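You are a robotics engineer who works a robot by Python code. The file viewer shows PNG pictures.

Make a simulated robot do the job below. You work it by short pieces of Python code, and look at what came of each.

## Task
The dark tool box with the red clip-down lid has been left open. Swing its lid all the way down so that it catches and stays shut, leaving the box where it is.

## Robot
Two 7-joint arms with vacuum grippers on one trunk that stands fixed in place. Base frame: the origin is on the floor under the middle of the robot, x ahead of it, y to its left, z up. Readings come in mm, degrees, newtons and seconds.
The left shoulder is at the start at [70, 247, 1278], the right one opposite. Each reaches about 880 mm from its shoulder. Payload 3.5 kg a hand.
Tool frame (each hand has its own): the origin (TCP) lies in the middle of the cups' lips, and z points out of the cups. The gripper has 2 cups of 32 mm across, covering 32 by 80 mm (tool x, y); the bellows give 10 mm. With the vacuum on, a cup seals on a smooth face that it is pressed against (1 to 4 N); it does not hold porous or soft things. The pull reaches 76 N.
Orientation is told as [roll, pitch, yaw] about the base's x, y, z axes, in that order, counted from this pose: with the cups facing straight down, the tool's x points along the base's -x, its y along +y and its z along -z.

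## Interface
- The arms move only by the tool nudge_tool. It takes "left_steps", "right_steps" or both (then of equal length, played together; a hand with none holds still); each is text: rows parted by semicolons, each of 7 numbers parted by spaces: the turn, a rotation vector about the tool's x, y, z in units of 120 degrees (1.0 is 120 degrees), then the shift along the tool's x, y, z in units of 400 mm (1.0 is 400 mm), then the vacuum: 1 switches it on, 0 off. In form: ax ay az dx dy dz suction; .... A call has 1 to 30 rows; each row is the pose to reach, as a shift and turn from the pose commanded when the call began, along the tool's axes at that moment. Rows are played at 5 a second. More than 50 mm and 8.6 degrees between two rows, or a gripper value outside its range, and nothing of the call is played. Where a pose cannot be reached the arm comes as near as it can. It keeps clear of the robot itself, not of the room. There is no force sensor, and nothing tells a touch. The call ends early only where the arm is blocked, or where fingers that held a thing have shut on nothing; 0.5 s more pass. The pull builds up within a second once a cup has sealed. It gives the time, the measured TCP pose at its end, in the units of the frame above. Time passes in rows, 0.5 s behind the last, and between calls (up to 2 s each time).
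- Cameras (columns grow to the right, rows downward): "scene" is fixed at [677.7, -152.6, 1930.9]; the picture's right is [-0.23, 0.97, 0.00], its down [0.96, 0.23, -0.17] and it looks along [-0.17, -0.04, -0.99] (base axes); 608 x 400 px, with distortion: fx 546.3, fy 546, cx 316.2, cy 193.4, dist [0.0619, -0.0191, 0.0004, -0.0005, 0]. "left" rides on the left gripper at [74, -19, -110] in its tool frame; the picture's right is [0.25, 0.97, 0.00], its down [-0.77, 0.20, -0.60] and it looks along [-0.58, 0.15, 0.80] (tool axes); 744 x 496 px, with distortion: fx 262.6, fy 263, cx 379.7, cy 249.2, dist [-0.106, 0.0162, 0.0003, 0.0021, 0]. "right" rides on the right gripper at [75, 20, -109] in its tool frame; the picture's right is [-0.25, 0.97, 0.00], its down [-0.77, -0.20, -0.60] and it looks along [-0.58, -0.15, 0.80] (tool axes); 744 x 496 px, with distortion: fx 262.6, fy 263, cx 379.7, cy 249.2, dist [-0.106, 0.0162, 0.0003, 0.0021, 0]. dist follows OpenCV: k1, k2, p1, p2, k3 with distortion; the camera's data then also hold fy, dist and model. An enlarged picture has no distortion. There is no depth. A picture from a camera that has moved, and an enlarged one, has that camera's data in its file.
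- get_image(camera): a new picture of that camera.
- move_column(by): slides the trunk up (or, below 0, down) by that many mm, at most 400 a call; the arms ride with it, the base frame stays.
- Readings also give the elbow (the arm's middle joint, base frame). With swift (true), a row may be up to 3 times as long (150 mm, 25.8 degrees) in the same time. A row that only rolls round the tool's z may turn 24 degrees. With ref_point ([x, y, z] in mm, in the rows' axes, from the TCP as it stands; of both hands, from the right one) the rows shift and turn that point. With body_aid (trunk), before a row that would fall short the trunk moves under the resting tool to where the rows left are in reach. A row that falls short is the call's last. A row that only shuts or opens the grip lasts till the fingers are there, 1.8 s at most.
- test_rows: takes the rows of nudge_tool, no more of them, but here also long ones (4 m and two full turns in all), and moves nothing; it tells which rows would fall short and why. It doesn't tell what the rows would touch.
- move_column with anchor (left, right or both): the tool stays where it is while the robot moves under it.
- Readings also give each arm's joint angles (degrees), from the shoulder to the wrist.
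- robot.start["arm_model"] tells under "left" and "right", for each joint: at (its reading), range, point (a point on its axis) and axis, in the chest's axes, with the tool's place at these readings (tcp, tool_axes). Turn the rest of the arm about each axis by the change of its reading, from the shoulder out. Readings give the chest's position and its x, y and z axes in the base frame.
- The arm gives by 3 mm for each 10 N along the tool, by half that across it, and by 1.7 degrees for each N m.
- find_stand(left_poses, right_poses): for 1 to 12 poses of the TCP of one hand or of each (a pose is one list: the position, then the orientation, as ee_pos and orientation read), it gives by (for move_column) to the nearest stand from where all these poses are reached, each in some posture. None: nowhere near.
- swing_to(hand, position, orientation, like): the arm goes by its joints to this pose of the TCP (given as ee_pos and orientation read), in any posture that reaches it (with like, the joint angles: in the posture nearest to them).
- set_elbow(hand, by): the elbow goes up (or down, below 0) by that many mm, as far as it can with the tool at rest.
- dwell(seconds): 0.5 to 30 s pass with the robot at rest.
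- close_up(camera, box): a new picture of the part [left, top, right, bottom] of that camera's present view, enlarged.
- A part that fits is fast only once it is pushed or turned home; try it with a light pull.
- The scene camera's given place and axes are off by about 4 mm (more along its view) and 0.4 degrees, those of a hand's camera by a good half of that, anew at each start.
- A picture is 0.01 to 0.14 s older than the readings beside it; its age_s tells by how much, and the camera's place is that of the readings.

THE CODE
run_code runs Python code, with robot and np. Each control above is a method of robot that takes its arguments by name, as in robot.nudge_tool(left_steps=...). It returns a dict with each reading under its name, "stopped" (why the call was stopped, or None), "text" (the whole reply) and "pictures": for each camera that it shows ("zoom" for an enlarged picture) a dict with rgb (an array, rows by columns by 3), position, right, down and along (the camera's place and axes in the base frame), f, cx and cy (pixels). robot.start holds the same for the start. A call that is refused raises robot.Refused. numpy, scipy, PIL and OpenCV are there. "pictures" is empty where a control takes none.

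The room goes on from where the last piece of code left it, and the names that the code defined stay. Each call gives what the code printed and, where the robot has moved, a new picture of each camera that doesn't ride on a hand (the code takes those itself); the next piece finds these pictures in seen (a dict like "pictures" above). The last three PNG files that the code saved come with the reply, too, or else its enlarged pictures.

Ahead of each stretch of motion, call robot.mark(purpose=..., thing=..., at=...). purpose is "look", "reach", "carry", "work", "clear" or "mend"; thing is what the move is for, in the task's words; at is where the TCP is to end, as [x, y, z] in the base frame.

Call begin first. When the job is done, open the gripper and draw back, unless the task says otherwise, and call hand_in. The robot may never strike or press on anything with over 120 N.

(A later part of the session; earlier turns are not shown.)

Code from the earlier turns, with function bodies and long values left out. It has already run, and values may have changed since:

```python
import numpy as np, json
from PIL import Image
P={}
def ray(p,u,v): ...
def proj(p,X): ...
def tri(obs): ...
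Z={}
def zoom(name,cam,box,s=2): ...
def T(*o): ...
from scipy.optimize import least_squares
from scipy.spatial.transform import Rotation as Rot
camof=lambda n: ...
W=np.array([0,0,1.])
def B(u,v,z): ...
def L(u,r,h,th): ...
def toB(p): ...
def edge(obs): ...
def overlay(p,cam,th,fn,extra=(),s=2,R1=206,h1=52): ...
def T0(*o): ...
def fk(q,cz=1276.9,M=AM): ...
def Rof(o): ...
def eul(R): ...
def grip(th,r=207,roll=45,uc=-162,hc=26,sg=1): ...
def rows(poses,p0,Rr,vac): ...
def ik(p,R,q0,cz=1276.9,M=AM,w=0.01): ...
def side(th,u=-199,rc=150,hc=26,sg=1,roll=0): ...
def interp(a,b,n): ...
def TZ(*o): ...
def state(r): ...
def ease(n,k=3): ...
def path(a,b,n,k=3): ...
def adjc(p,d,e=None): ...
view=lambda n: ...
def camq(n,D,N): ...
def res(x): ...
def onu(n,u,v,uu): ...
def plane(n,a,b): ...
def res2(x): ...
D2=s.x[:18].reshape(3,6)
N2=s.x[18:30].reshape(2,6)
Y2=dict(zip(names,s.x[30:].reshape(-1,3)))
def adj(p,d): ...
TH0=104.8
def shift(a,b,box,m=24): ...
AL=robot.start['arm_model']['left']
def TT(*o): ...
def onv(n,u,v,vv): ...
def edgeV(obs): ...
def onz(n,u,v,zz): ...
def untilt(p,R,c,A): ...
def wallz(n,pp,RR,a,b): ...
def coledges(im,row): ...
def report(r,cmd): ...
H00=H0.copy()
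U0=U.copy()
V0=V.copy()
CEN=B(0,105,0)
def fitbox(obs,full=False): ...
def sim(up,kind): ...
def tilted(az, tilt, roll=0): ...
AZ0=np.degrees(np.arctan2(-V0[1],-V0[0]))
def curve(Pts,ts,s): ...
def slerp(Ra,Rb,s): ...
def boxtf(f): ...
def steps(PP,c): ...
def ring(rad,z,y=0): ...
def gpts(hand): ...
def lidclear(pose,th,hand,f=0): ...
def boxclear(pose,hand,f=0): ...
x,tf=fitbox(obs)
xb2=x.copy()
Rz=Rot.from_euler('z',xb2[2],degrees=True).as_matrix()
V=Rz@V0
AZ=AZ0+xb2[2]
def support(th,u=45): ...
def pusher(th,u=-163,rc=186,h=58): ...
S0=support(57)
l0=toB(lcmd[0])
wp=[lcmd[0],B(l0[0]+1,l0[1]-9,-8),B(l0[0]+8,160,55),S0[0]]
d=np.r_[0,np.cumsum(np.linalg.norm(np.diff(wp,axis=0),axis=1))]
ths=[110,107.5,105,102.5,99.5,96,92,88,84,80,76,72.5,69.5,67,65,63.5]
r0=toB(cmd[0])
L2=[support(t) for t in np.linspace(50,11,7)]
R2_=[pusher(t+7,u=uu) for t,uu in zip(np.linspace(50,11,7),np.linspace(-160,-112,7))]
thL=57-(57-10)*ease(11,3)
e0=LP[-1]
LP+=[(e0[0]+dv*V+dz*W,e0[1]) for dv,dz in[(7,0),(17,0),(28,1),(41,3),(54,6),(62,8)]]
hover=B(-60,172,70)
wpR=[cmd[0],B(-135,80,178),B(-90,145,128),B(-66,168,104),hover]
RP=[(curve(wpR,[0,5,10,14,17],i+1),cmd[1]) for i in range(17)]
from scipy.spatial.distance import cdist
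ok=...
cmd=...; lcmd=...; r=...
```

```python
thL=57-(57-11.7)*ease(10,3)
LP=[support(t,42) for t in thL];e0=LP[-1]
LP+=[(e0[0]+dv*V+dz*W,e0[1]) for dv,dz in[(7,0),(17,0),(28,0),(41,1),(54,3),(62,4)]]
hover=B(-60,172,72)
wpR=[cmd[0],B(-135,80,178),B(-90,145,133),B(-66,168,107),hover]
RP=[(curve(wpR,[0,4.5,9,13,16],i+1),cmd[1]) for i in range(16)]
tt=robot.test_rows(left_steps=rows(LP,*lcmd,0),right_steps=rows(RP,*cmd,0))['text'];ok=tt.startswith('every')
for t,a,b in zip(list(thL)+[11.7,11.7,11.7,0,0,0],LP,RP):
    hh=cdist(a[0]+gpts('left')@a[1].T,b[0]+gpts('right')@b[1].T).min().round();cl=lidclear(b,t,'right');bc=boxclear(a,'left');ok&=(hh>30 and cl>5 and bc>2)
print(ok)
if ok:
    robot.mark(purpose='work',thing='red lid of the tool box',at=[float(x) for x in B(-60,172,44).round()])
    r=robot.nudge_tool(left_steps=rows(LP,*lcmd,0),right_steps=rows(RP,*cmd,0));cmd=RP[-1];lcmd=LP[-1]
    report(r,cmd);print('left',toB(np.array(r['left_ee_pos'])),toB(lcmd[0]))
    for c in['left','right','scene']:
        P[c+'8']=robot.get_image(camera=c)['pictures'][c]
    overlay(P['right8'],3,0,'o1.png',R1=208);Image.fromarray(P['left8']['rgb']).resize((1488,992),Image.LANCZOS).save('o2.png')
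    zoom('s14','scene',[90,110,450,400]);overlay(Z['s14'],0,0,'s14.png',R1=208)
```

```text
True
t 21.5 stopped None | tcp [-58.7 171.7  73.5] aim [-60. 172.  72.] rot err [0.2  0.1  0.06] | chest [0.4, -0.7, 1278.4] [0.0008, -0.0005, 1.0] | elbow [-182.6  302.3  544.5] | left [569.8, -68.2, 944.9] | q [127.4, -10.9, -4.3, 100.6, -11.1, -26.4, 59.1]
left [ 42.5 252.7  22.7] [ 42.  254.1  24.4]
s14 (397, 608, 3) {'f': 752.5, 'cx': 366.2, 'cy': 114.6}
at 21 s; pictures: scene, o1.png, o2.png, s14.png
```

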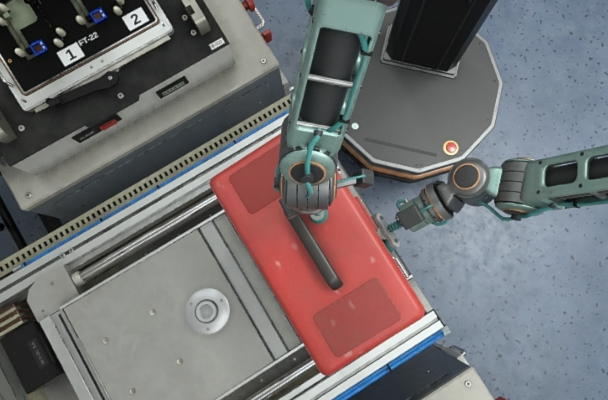

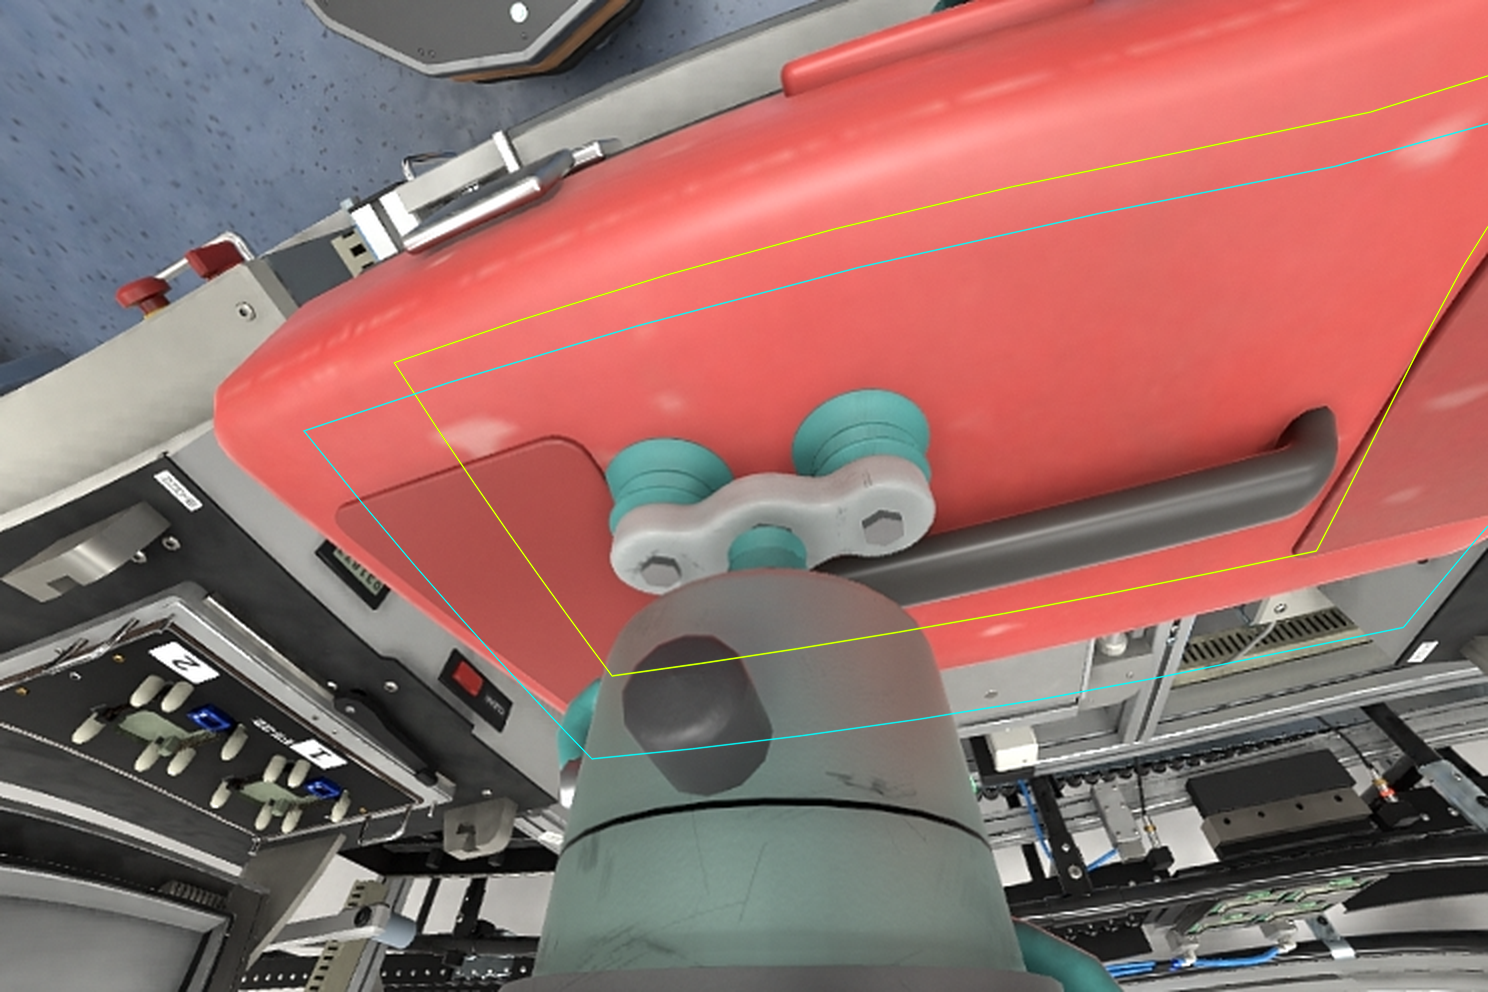

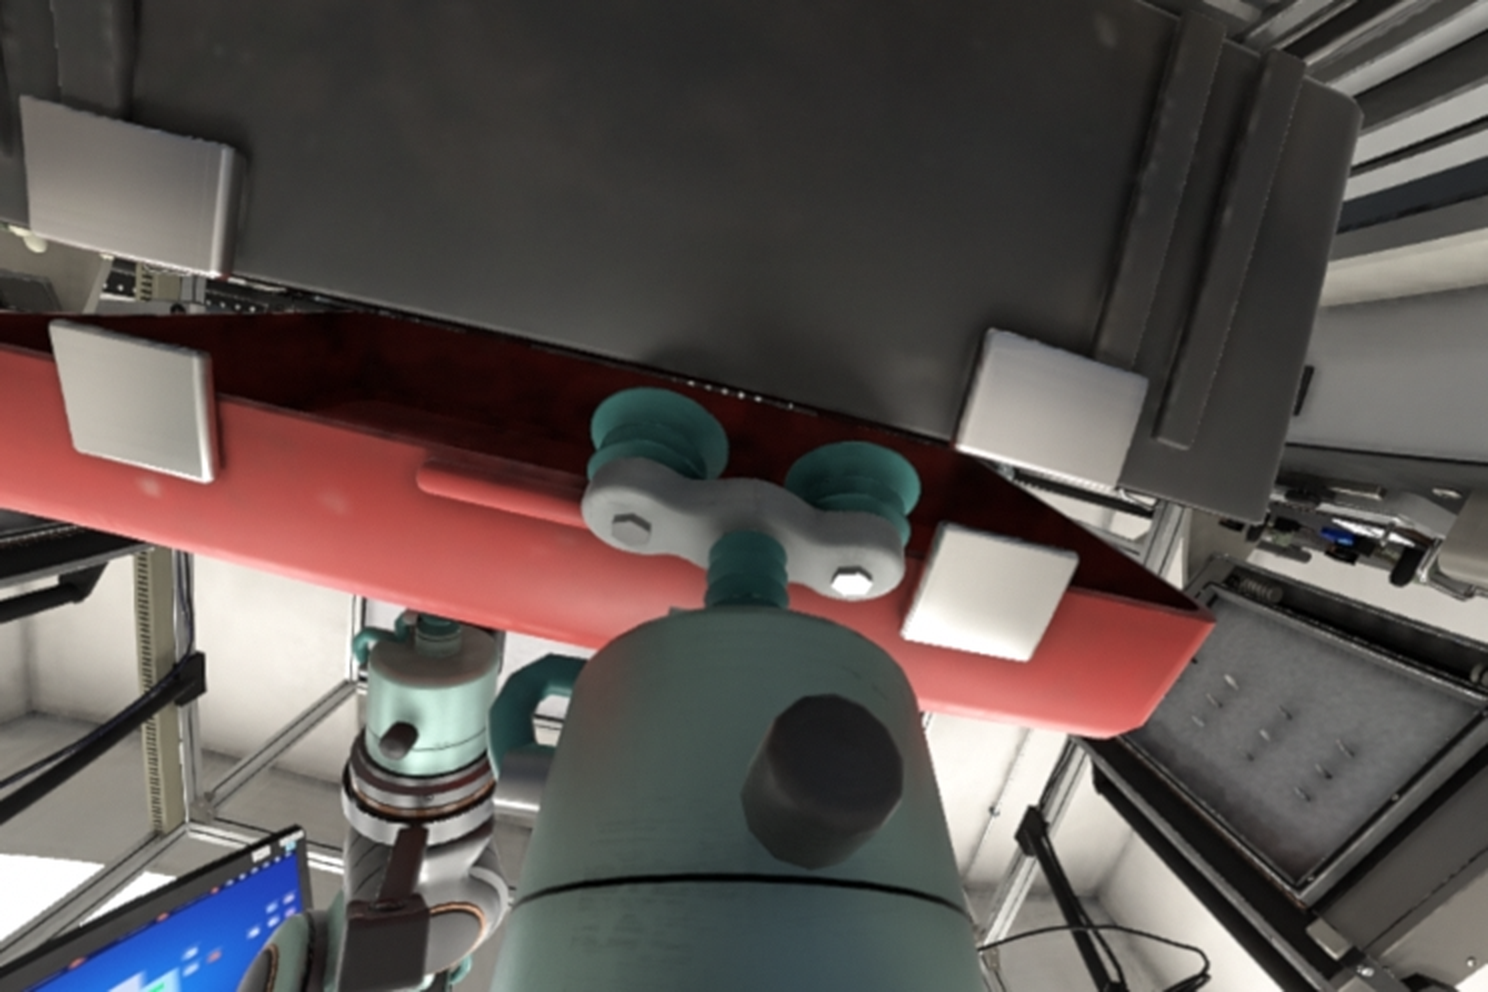

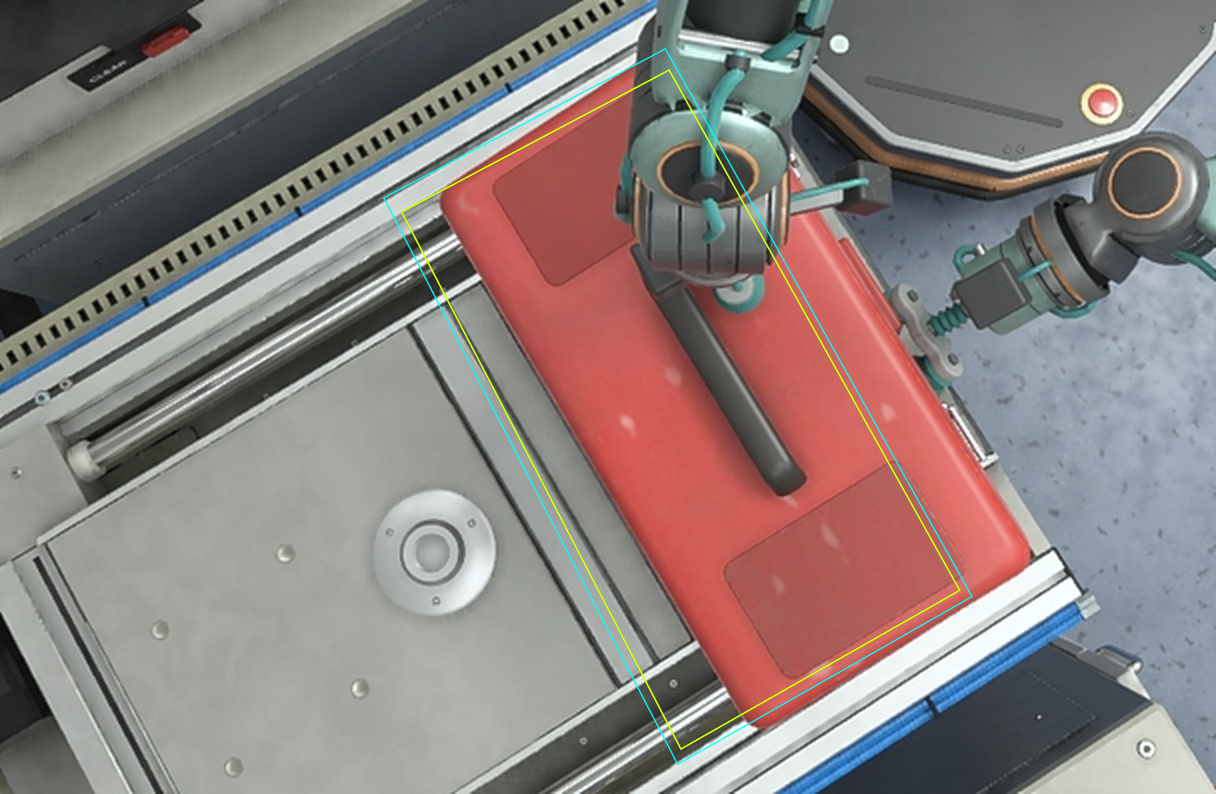

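```python
Z['l8']=P['left8'];Z['r8']=P['right8']
view=lambda n:{'l1':1,'l2':1,'l3':1,'l5':1,'lf':1,'l6':1,'r1':2,'r2':2,'r3':2,'r0':2}.get(n,0)
def lidlocal(X_):
    d=X_-H00;t=np.radians(TH0);vv,z=d@V0,d@W;return np.array([d@U0,vv*np.cos(t)+z*np.sin(t),-vv*np.sin(t)+z*np.cos(t)])
LL={k:lidlocal(Y2[k]) for k in Y2 if k[0]=='c'};BL={k:np.array([(Y2[k]-H00)@U0,(Y2[k]-H00)@V0,(Y2[k]-H00)@W]) for k in Y2 if k[:3] in('kee','rim')}
print({k:v.round(1).tolist() for k,v in LL.items()})
def fitall(obs,th=5):
    def pt(x,k):
        if k in LL:
            u,r_,h=LL[k];t=np.radians(x[3]);l=np.array([u,r_*np.cos(t)-h*np.sin(t),r_*np.sin(t)+h*np.cos(t)])
        else:l=BL[k]
        X_=H00+l[0]*U0+l[1]*V0+l[2]*W;return CEN+Rot.from_euler('z',x[2],degrees=True).as_matrix()@(X_-CEN)+x[0]*U0+x[1]*V0+x[4]*W
    def f(x):
        rr=[x[4]*.3]
        for k,n,u,v in obs:
            o,d=ray(camq(n,D2,N2),u/2-.25,v/2-.25);e=pt(x,k)-o;rr+=list(e-d*(e@d))
        return rr
    s=least_squares(f,[0,20,0,th,0]);print('du dv yaw lid dz',s.x.round(1),'rms',np.sqrt(np.mean(s.fun**2)).round(2));return s.x
x=fitall([('cA1','l8',53,323),('cA2','l8',203,353),('cA3','l8',75,449),('cA4','l8',205,481),('cB1','l8',946,525),('cB2','l8',1076,554),('cB3','l8',906,638),('cB4','l8',1028,659),('keepA1','l8',31,228),('keepA2','l8',217,274),('keepB1','l8',958,447),('keepB2','l8',1115,486)])
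zoom('s15','scene',[355,185,445,270]);
zoom('l9','left',[260,170,490,320]);
zoom('r9','right',[280,160,560,340]);
```

```text
{'cA1': [-131.0, 215.6, -10.1], 'cA2': [-93.7, 215.5, -10.5], 'cA3': [-131.3, 217.1, 21.9], 'cA4': [-93.0, 216.8, 21.6], 'cB1': [93.6, 215.4, -10.2], 'cB2': [130.8, 215.4, -10.6], 'cB3': [94.0, 216.9, 22.4], 'cB4': [132.2, 217.1, 21.7]}
du dv yaw lid dz [ 9.1 37.5  0.3  8.4  2. ] rms 0.87
s15 (397, 608, 3) {'f': 2551.2, 'cx': -86.5, 'cy': 39.3}
l9 (500, 744, 3) {'f': 823.1, 'cx': 389.1, 'cy': 264.1}
r9 (500, 744, 3) {'f': 663.8, 'cx': 260.0, 'cy': 248.0}
at 21 s; pictures: s15.png, l9.png, r9.png
```

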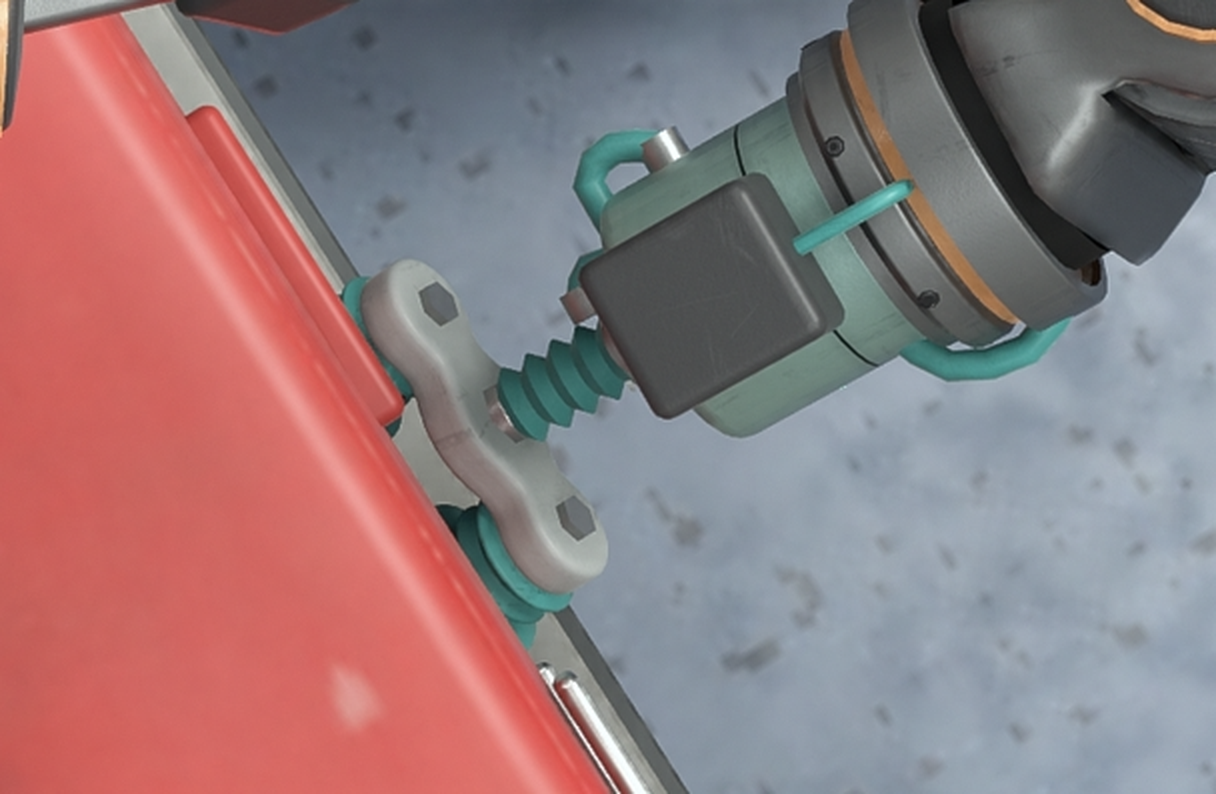

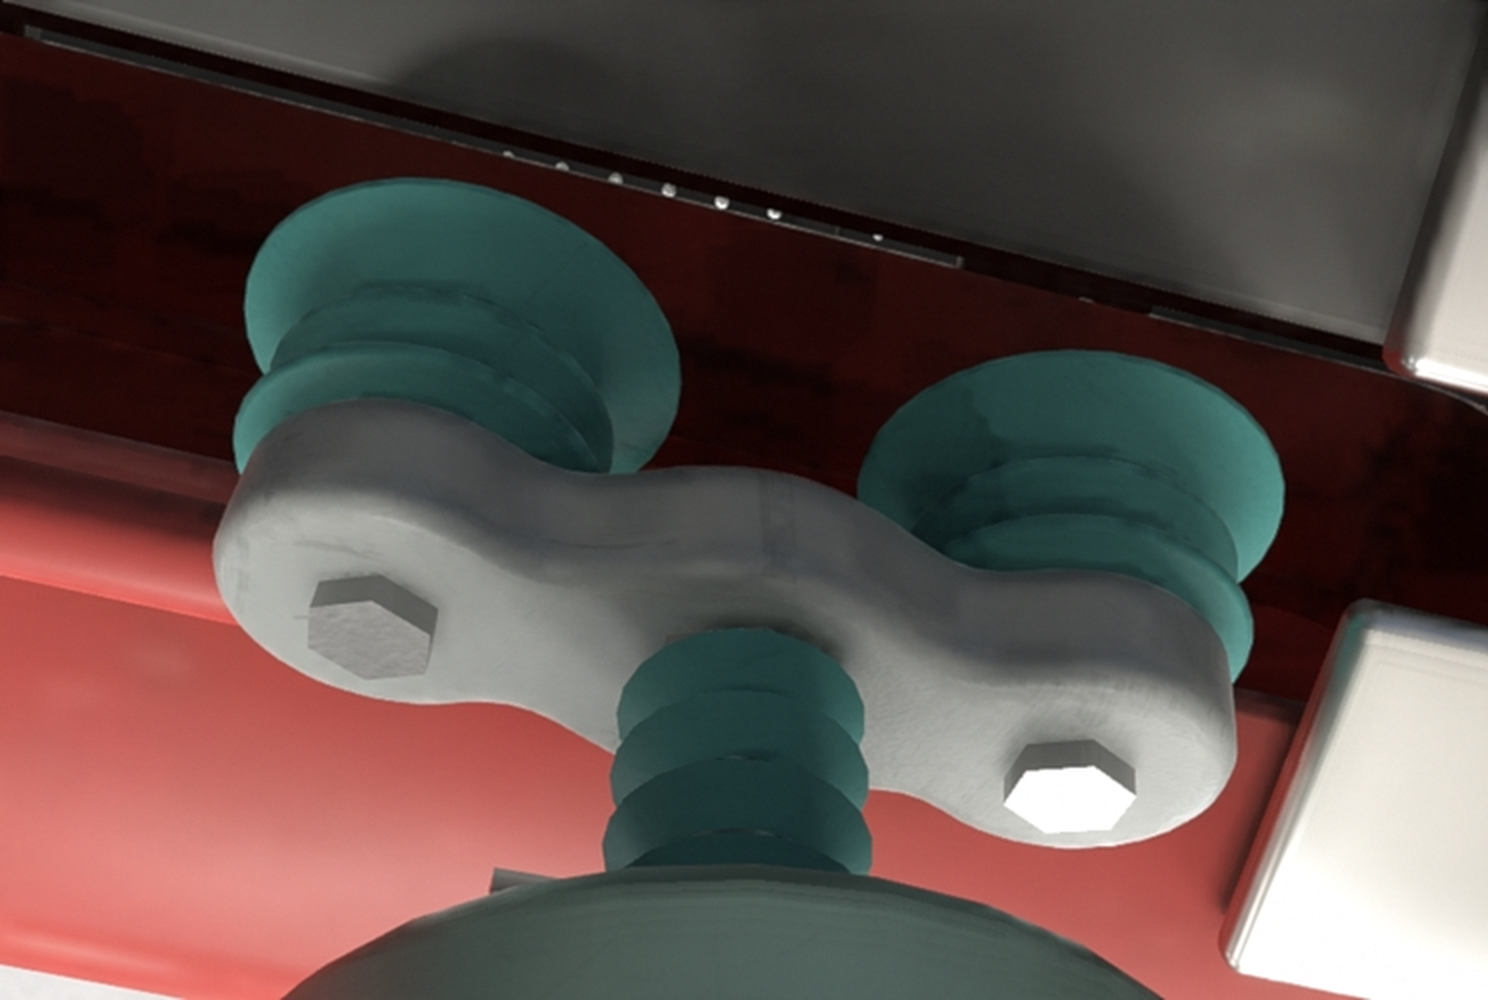

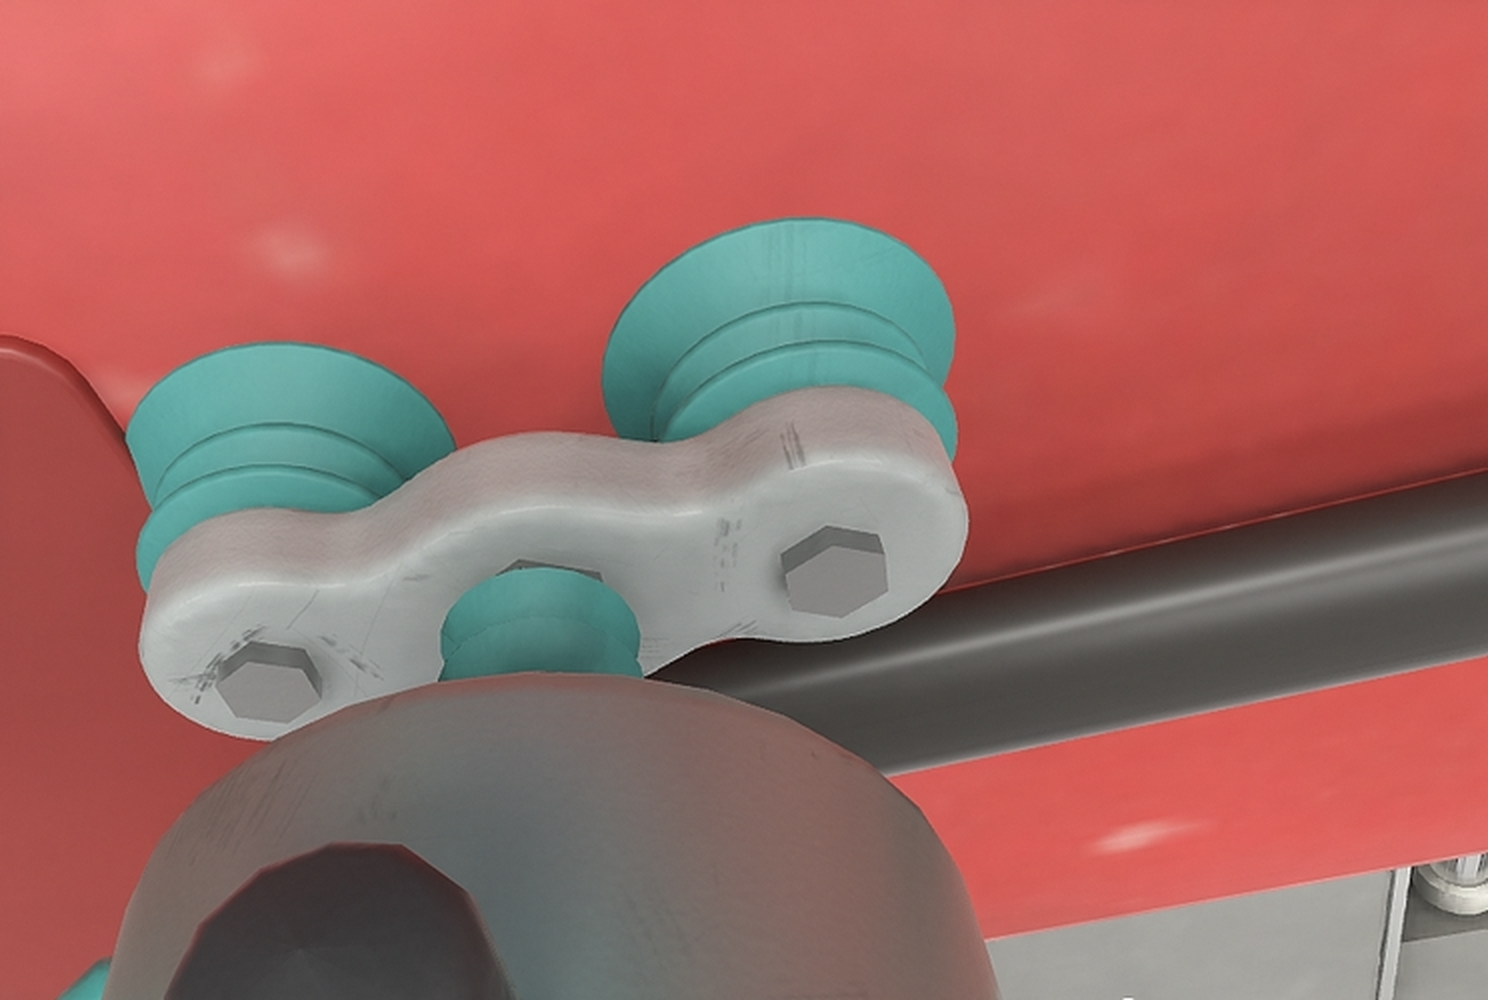

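```python
H0=H00.copy();U=U0.copy();V=V0.copy();AZ=AZ0
Kt=np.array([-11,0,-4.]);K0=lcmd[0]+lcmd[1]@Kt;R1_=tilted(AZ0,15);T1=B(toB(lcmd[0])[0]-8,224,10);K1=T1+R1_@Kt
print(toB(lcmd[0]),toB(K0),toB(K1),toB(cmd[0]))
LP=[lcmd]
for t in ease(12,3):
    R_=slerp(lcmd[1],R1_,t);K=K0+(K1-K0)*t;K[2]=K0[2]+(K1[2]-K0[2])*t**1.5;LP.append((K-R_@Kt,R_))
LP+=[(T1+dv*V,R1_) for dv in(0,5,11,15)]
RP=[(cmd[0]+dz*W,cmd[1]) for dz in(10,20,26)];RP+=[RP[-1]]*(len(LP)-len(RP))
tt=robot.test_rows(left_steps=rows(LP,*lcmd,0),right_steps=rows(RP,*cmd,0))['text'];print(tt,steps(LP,lcmd))
hh=[cdist(a[0]+gpts('left')@a[1].T,b[0]+gpts('right')@b[1].T).min().round() for a,b in zip(LP,RP)];print(hh)
ql,e=ik(*LP[12],np.array(r['left_joint angles']),M=AL);qr,e2=ik(*RP[12],np.array(r['right_joint angles']))
print([toB(p_).round().tolist() for p_ in fk(ql,M=AL)[2][3:]],[toB(p_).round().tolist() for p_ in fk(qr)[2][3:]],toB(RP[12][0]+RP[12][1]@[75,20,-120]))
```

```text
[ 52.7 247.8  24.4] [ 52.7 246.6  36.1] [ 44.7 214.4  16.7] [-52.9 170.4  72. ]
every row is in reach (np.float64(6.0), np.float64(4.9))
[np.float64(85.0), np.float64(91.0), np.float64(87.0), np.float64(77.0), np.float64(69.0), np.float64(63.0), np.float64(61.0), np.float64(54.0), np.float64(43.0), np.float64(30.0), np.float64(19.0), np.float64(13.0), np.float64(14.0), np.float64(14.0), np.float64(13.0), np.float64(13.0), np.float64(15.0)]
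[[62.0, 501.0, 433.0], [32.0, 312.0, 260.0], [45.0, 273.0, 194.0], [45.0, 259.0, 140.0]] [[-179.0, 315.0, 561.0], [-84.0, 191.0, 356.0], [-53.0, 170.0, 288.0], [-53.0, 170.0, 233.0]] [-29.5 244.4 218. ]
at 21 s; pictures: scene
```

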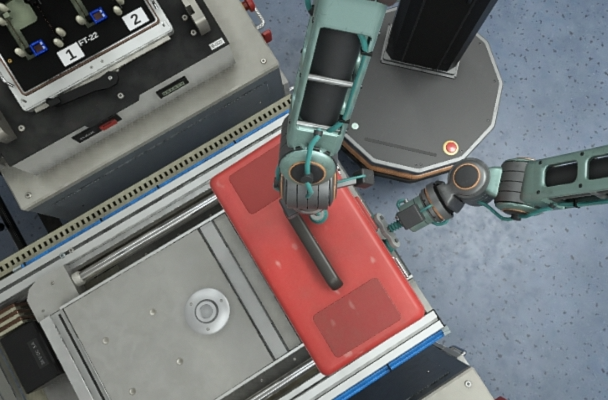

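```python
hv=B(-110,179,98)
RP=[(curve([cmd[0],B(-54,172,90),B(-75,176,98),hv],[0,2,5,9],min(i+1,9)),slerp(cmd[1],tilted(AZ0,0),(i-1)/6)) for i in range(len(LP))]
tt=robot.test_rows(left_steps=rows(LP,*lcmd,0),right_steps=rows(RP,*cmd,0))['text']
hh=min(cdist(a[0]+gpts('left')@a[1].T,b[0]+gpts('right')@b[1].T).min().round() for a,b in zip(LP,RP));print(tt,hh)
if tt.startswith('every') and hh>35:
    robot.mark(purpose='mend',thing='dark tool box',at=[float(x) for x in LP[-1][0].round()])
    r=robot.nudge_tool(left_steps=rows(LP,*lcmd,0),right_steps=rows(RP,*cmd,0));cmd=RP[-1];lcmd=LP[-1]
    report(r,cmd);print('left',toB(np.array(r['left_ee_pos'])),toB(lcmd[0]),r['left_orientation'])
    for c in['left','right','scene']:
        P[c+'9']=robot.get_image(camera=c)['pictures'][c]
    overlay(P['right9'],3,0,'o1.png',R1=208);Image.fromarray(P['left9']['rgb']).resize((1488,992),Image.LANCZOS).save('o2.png')
    zoom('s16','scene',[90,110,450,400]);overlay(Z['s16'],0,0,'s16.png',R1=208)
```

```text
every row is in reach 71.0
t 25.3 stopped None | tcp [-109.4  180.    99.4] aim [-110.  179.   98.] rot err [ 0.2  -0.1   0.15] | chest [-0.2, 0.1, 1279.9] [0.0, 0.0004, 1.0] | elbow [-193.8  318.4  581.3] | left [569.0, -78.9, 933.6] | q [134.5, -9.5, -7.0, 112.3, -12.4, -22.1, 52.1]
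left [ 45.1 239.3  11.4] [ 44.7 239.   10. ] [0.0, -15.2, -45.4]
s16 (397, 608, 3) {'f': 752.5, 'cx': 366.2, 'cy': 114.6}
at 25 s; pictures: scene, o1.png, o2.png, s16.png
```

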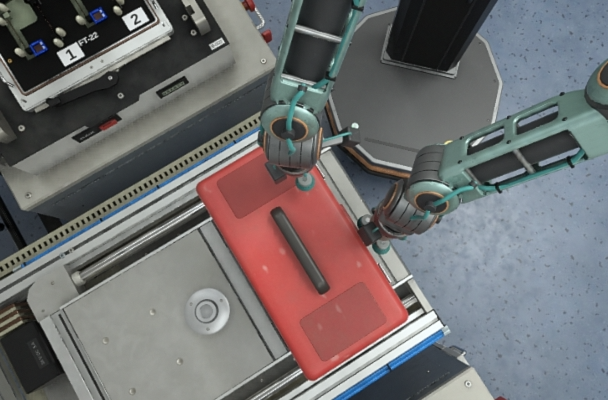

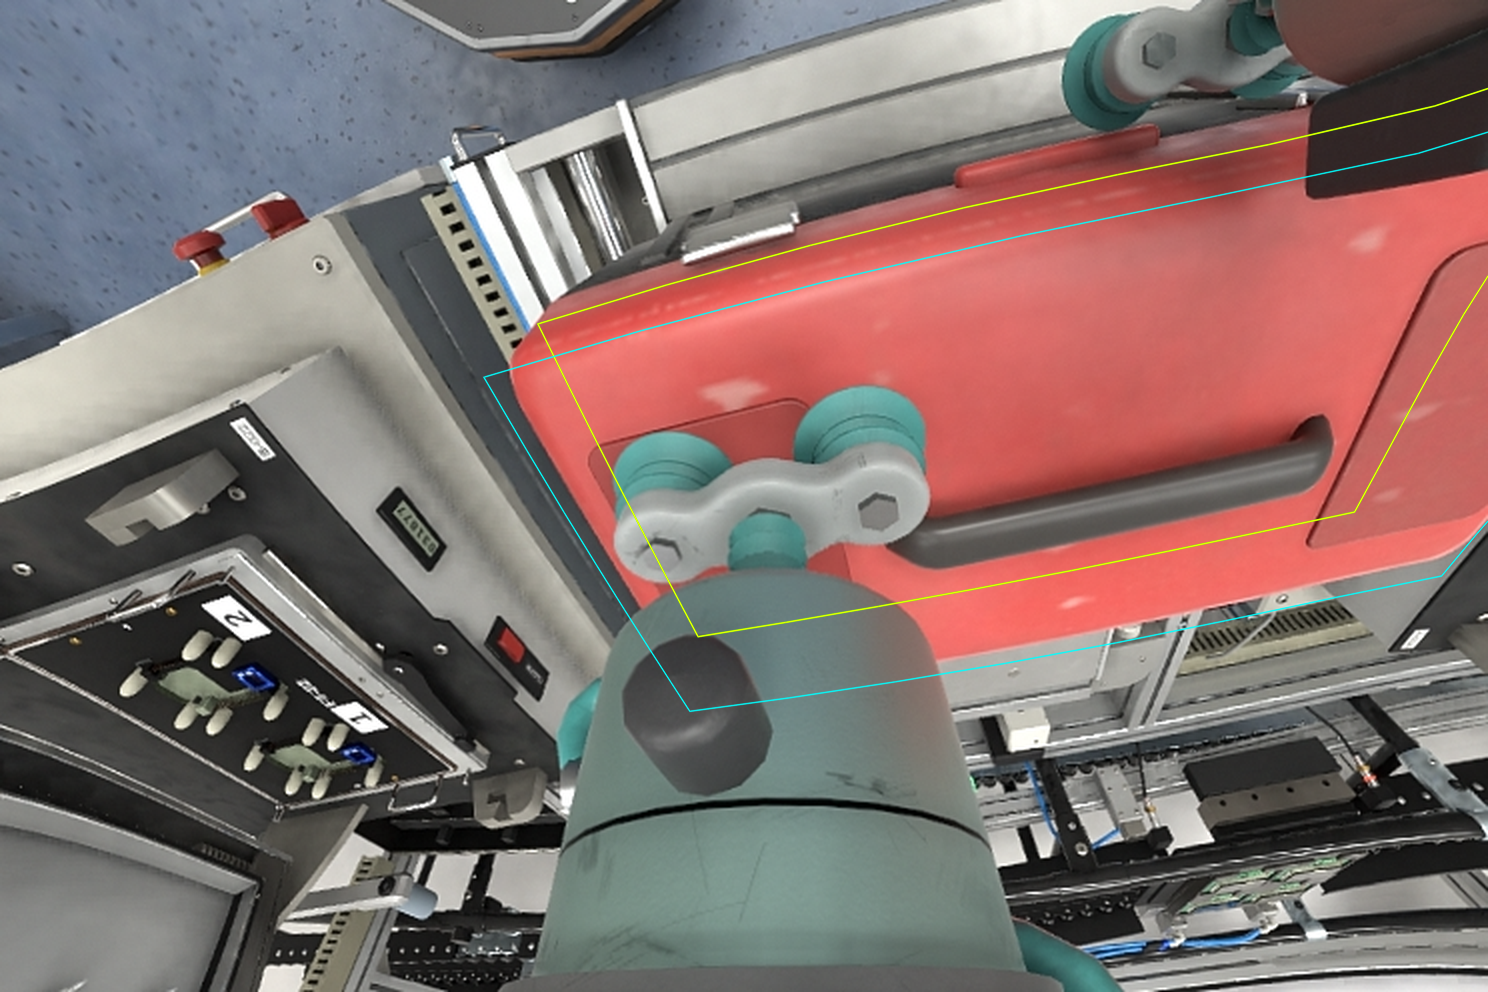

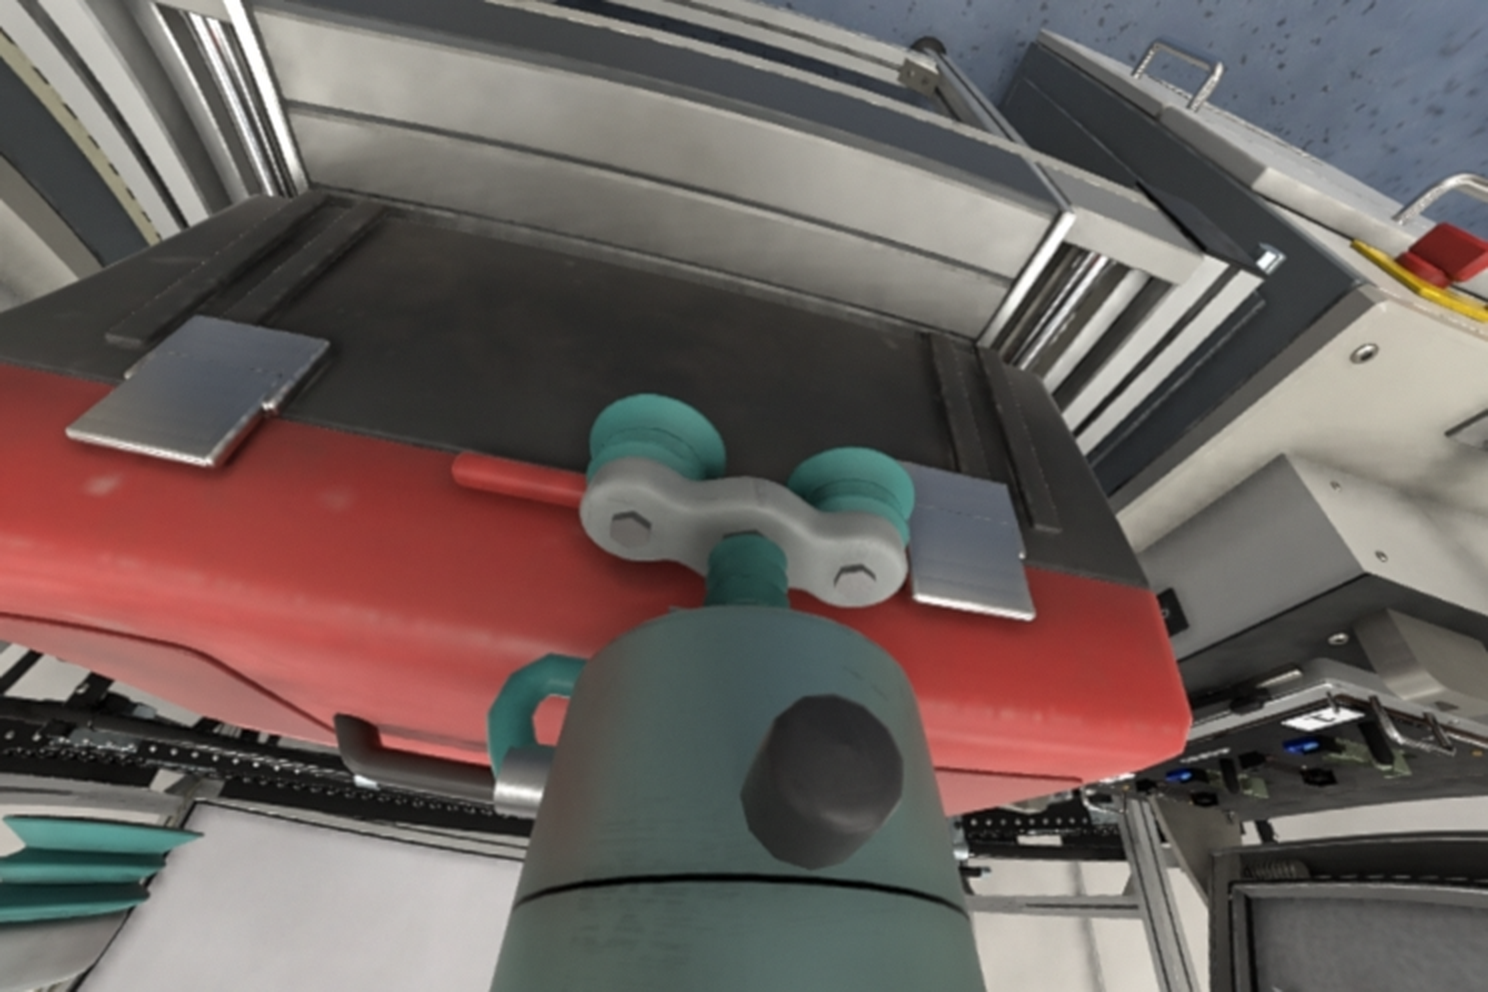

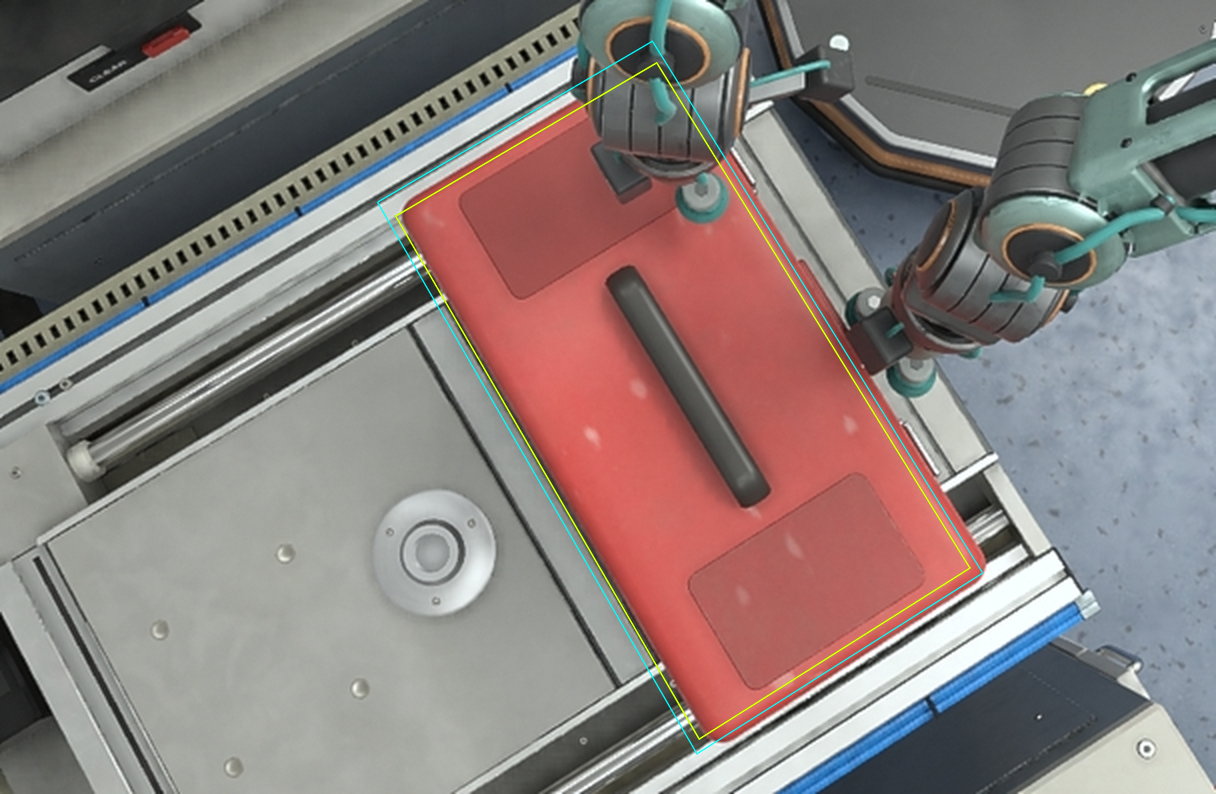

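```python
Z['l10']=P['left9'];Z['r10']=P['right9']
x=fitall([('cA3','l10',68,432),('cA4','l10',211,461),('cB3','l10',914,597),('cB4','l10',1034,616),('keepA1','l10',126,375),('keepA2','l10',270,408),('keepB2','l10',1025,556),('cA3','r10',684,255),('cA4','r10',794,223),('cB3','s16',903,423),('cB4','s16',933,473)],1)
zoom('l11','left',[20,145,200,255]);
zoom('l12','left',[440,215,620,335]);
zoom('r11','right',[460,0,700,130]);
```

```text
du dv yaw lid dz [ 3.   3.6 -0.2  0.6 -0.8] rms 1.18
l11 (500, 744, 3) {'f': 780.3, 'cx': 1309.4, 'cy': 429.0}
l12 (500, 744, 3) {'f': 955.2, 'cx': -220.4, 'cy': 145.9}
r11 (500, 744, 3) {'f': 651.6, 'cx': -205.3, 'cy': 773.7}
at 25 s; pictures: l11.png, l12.png, r11.png
```

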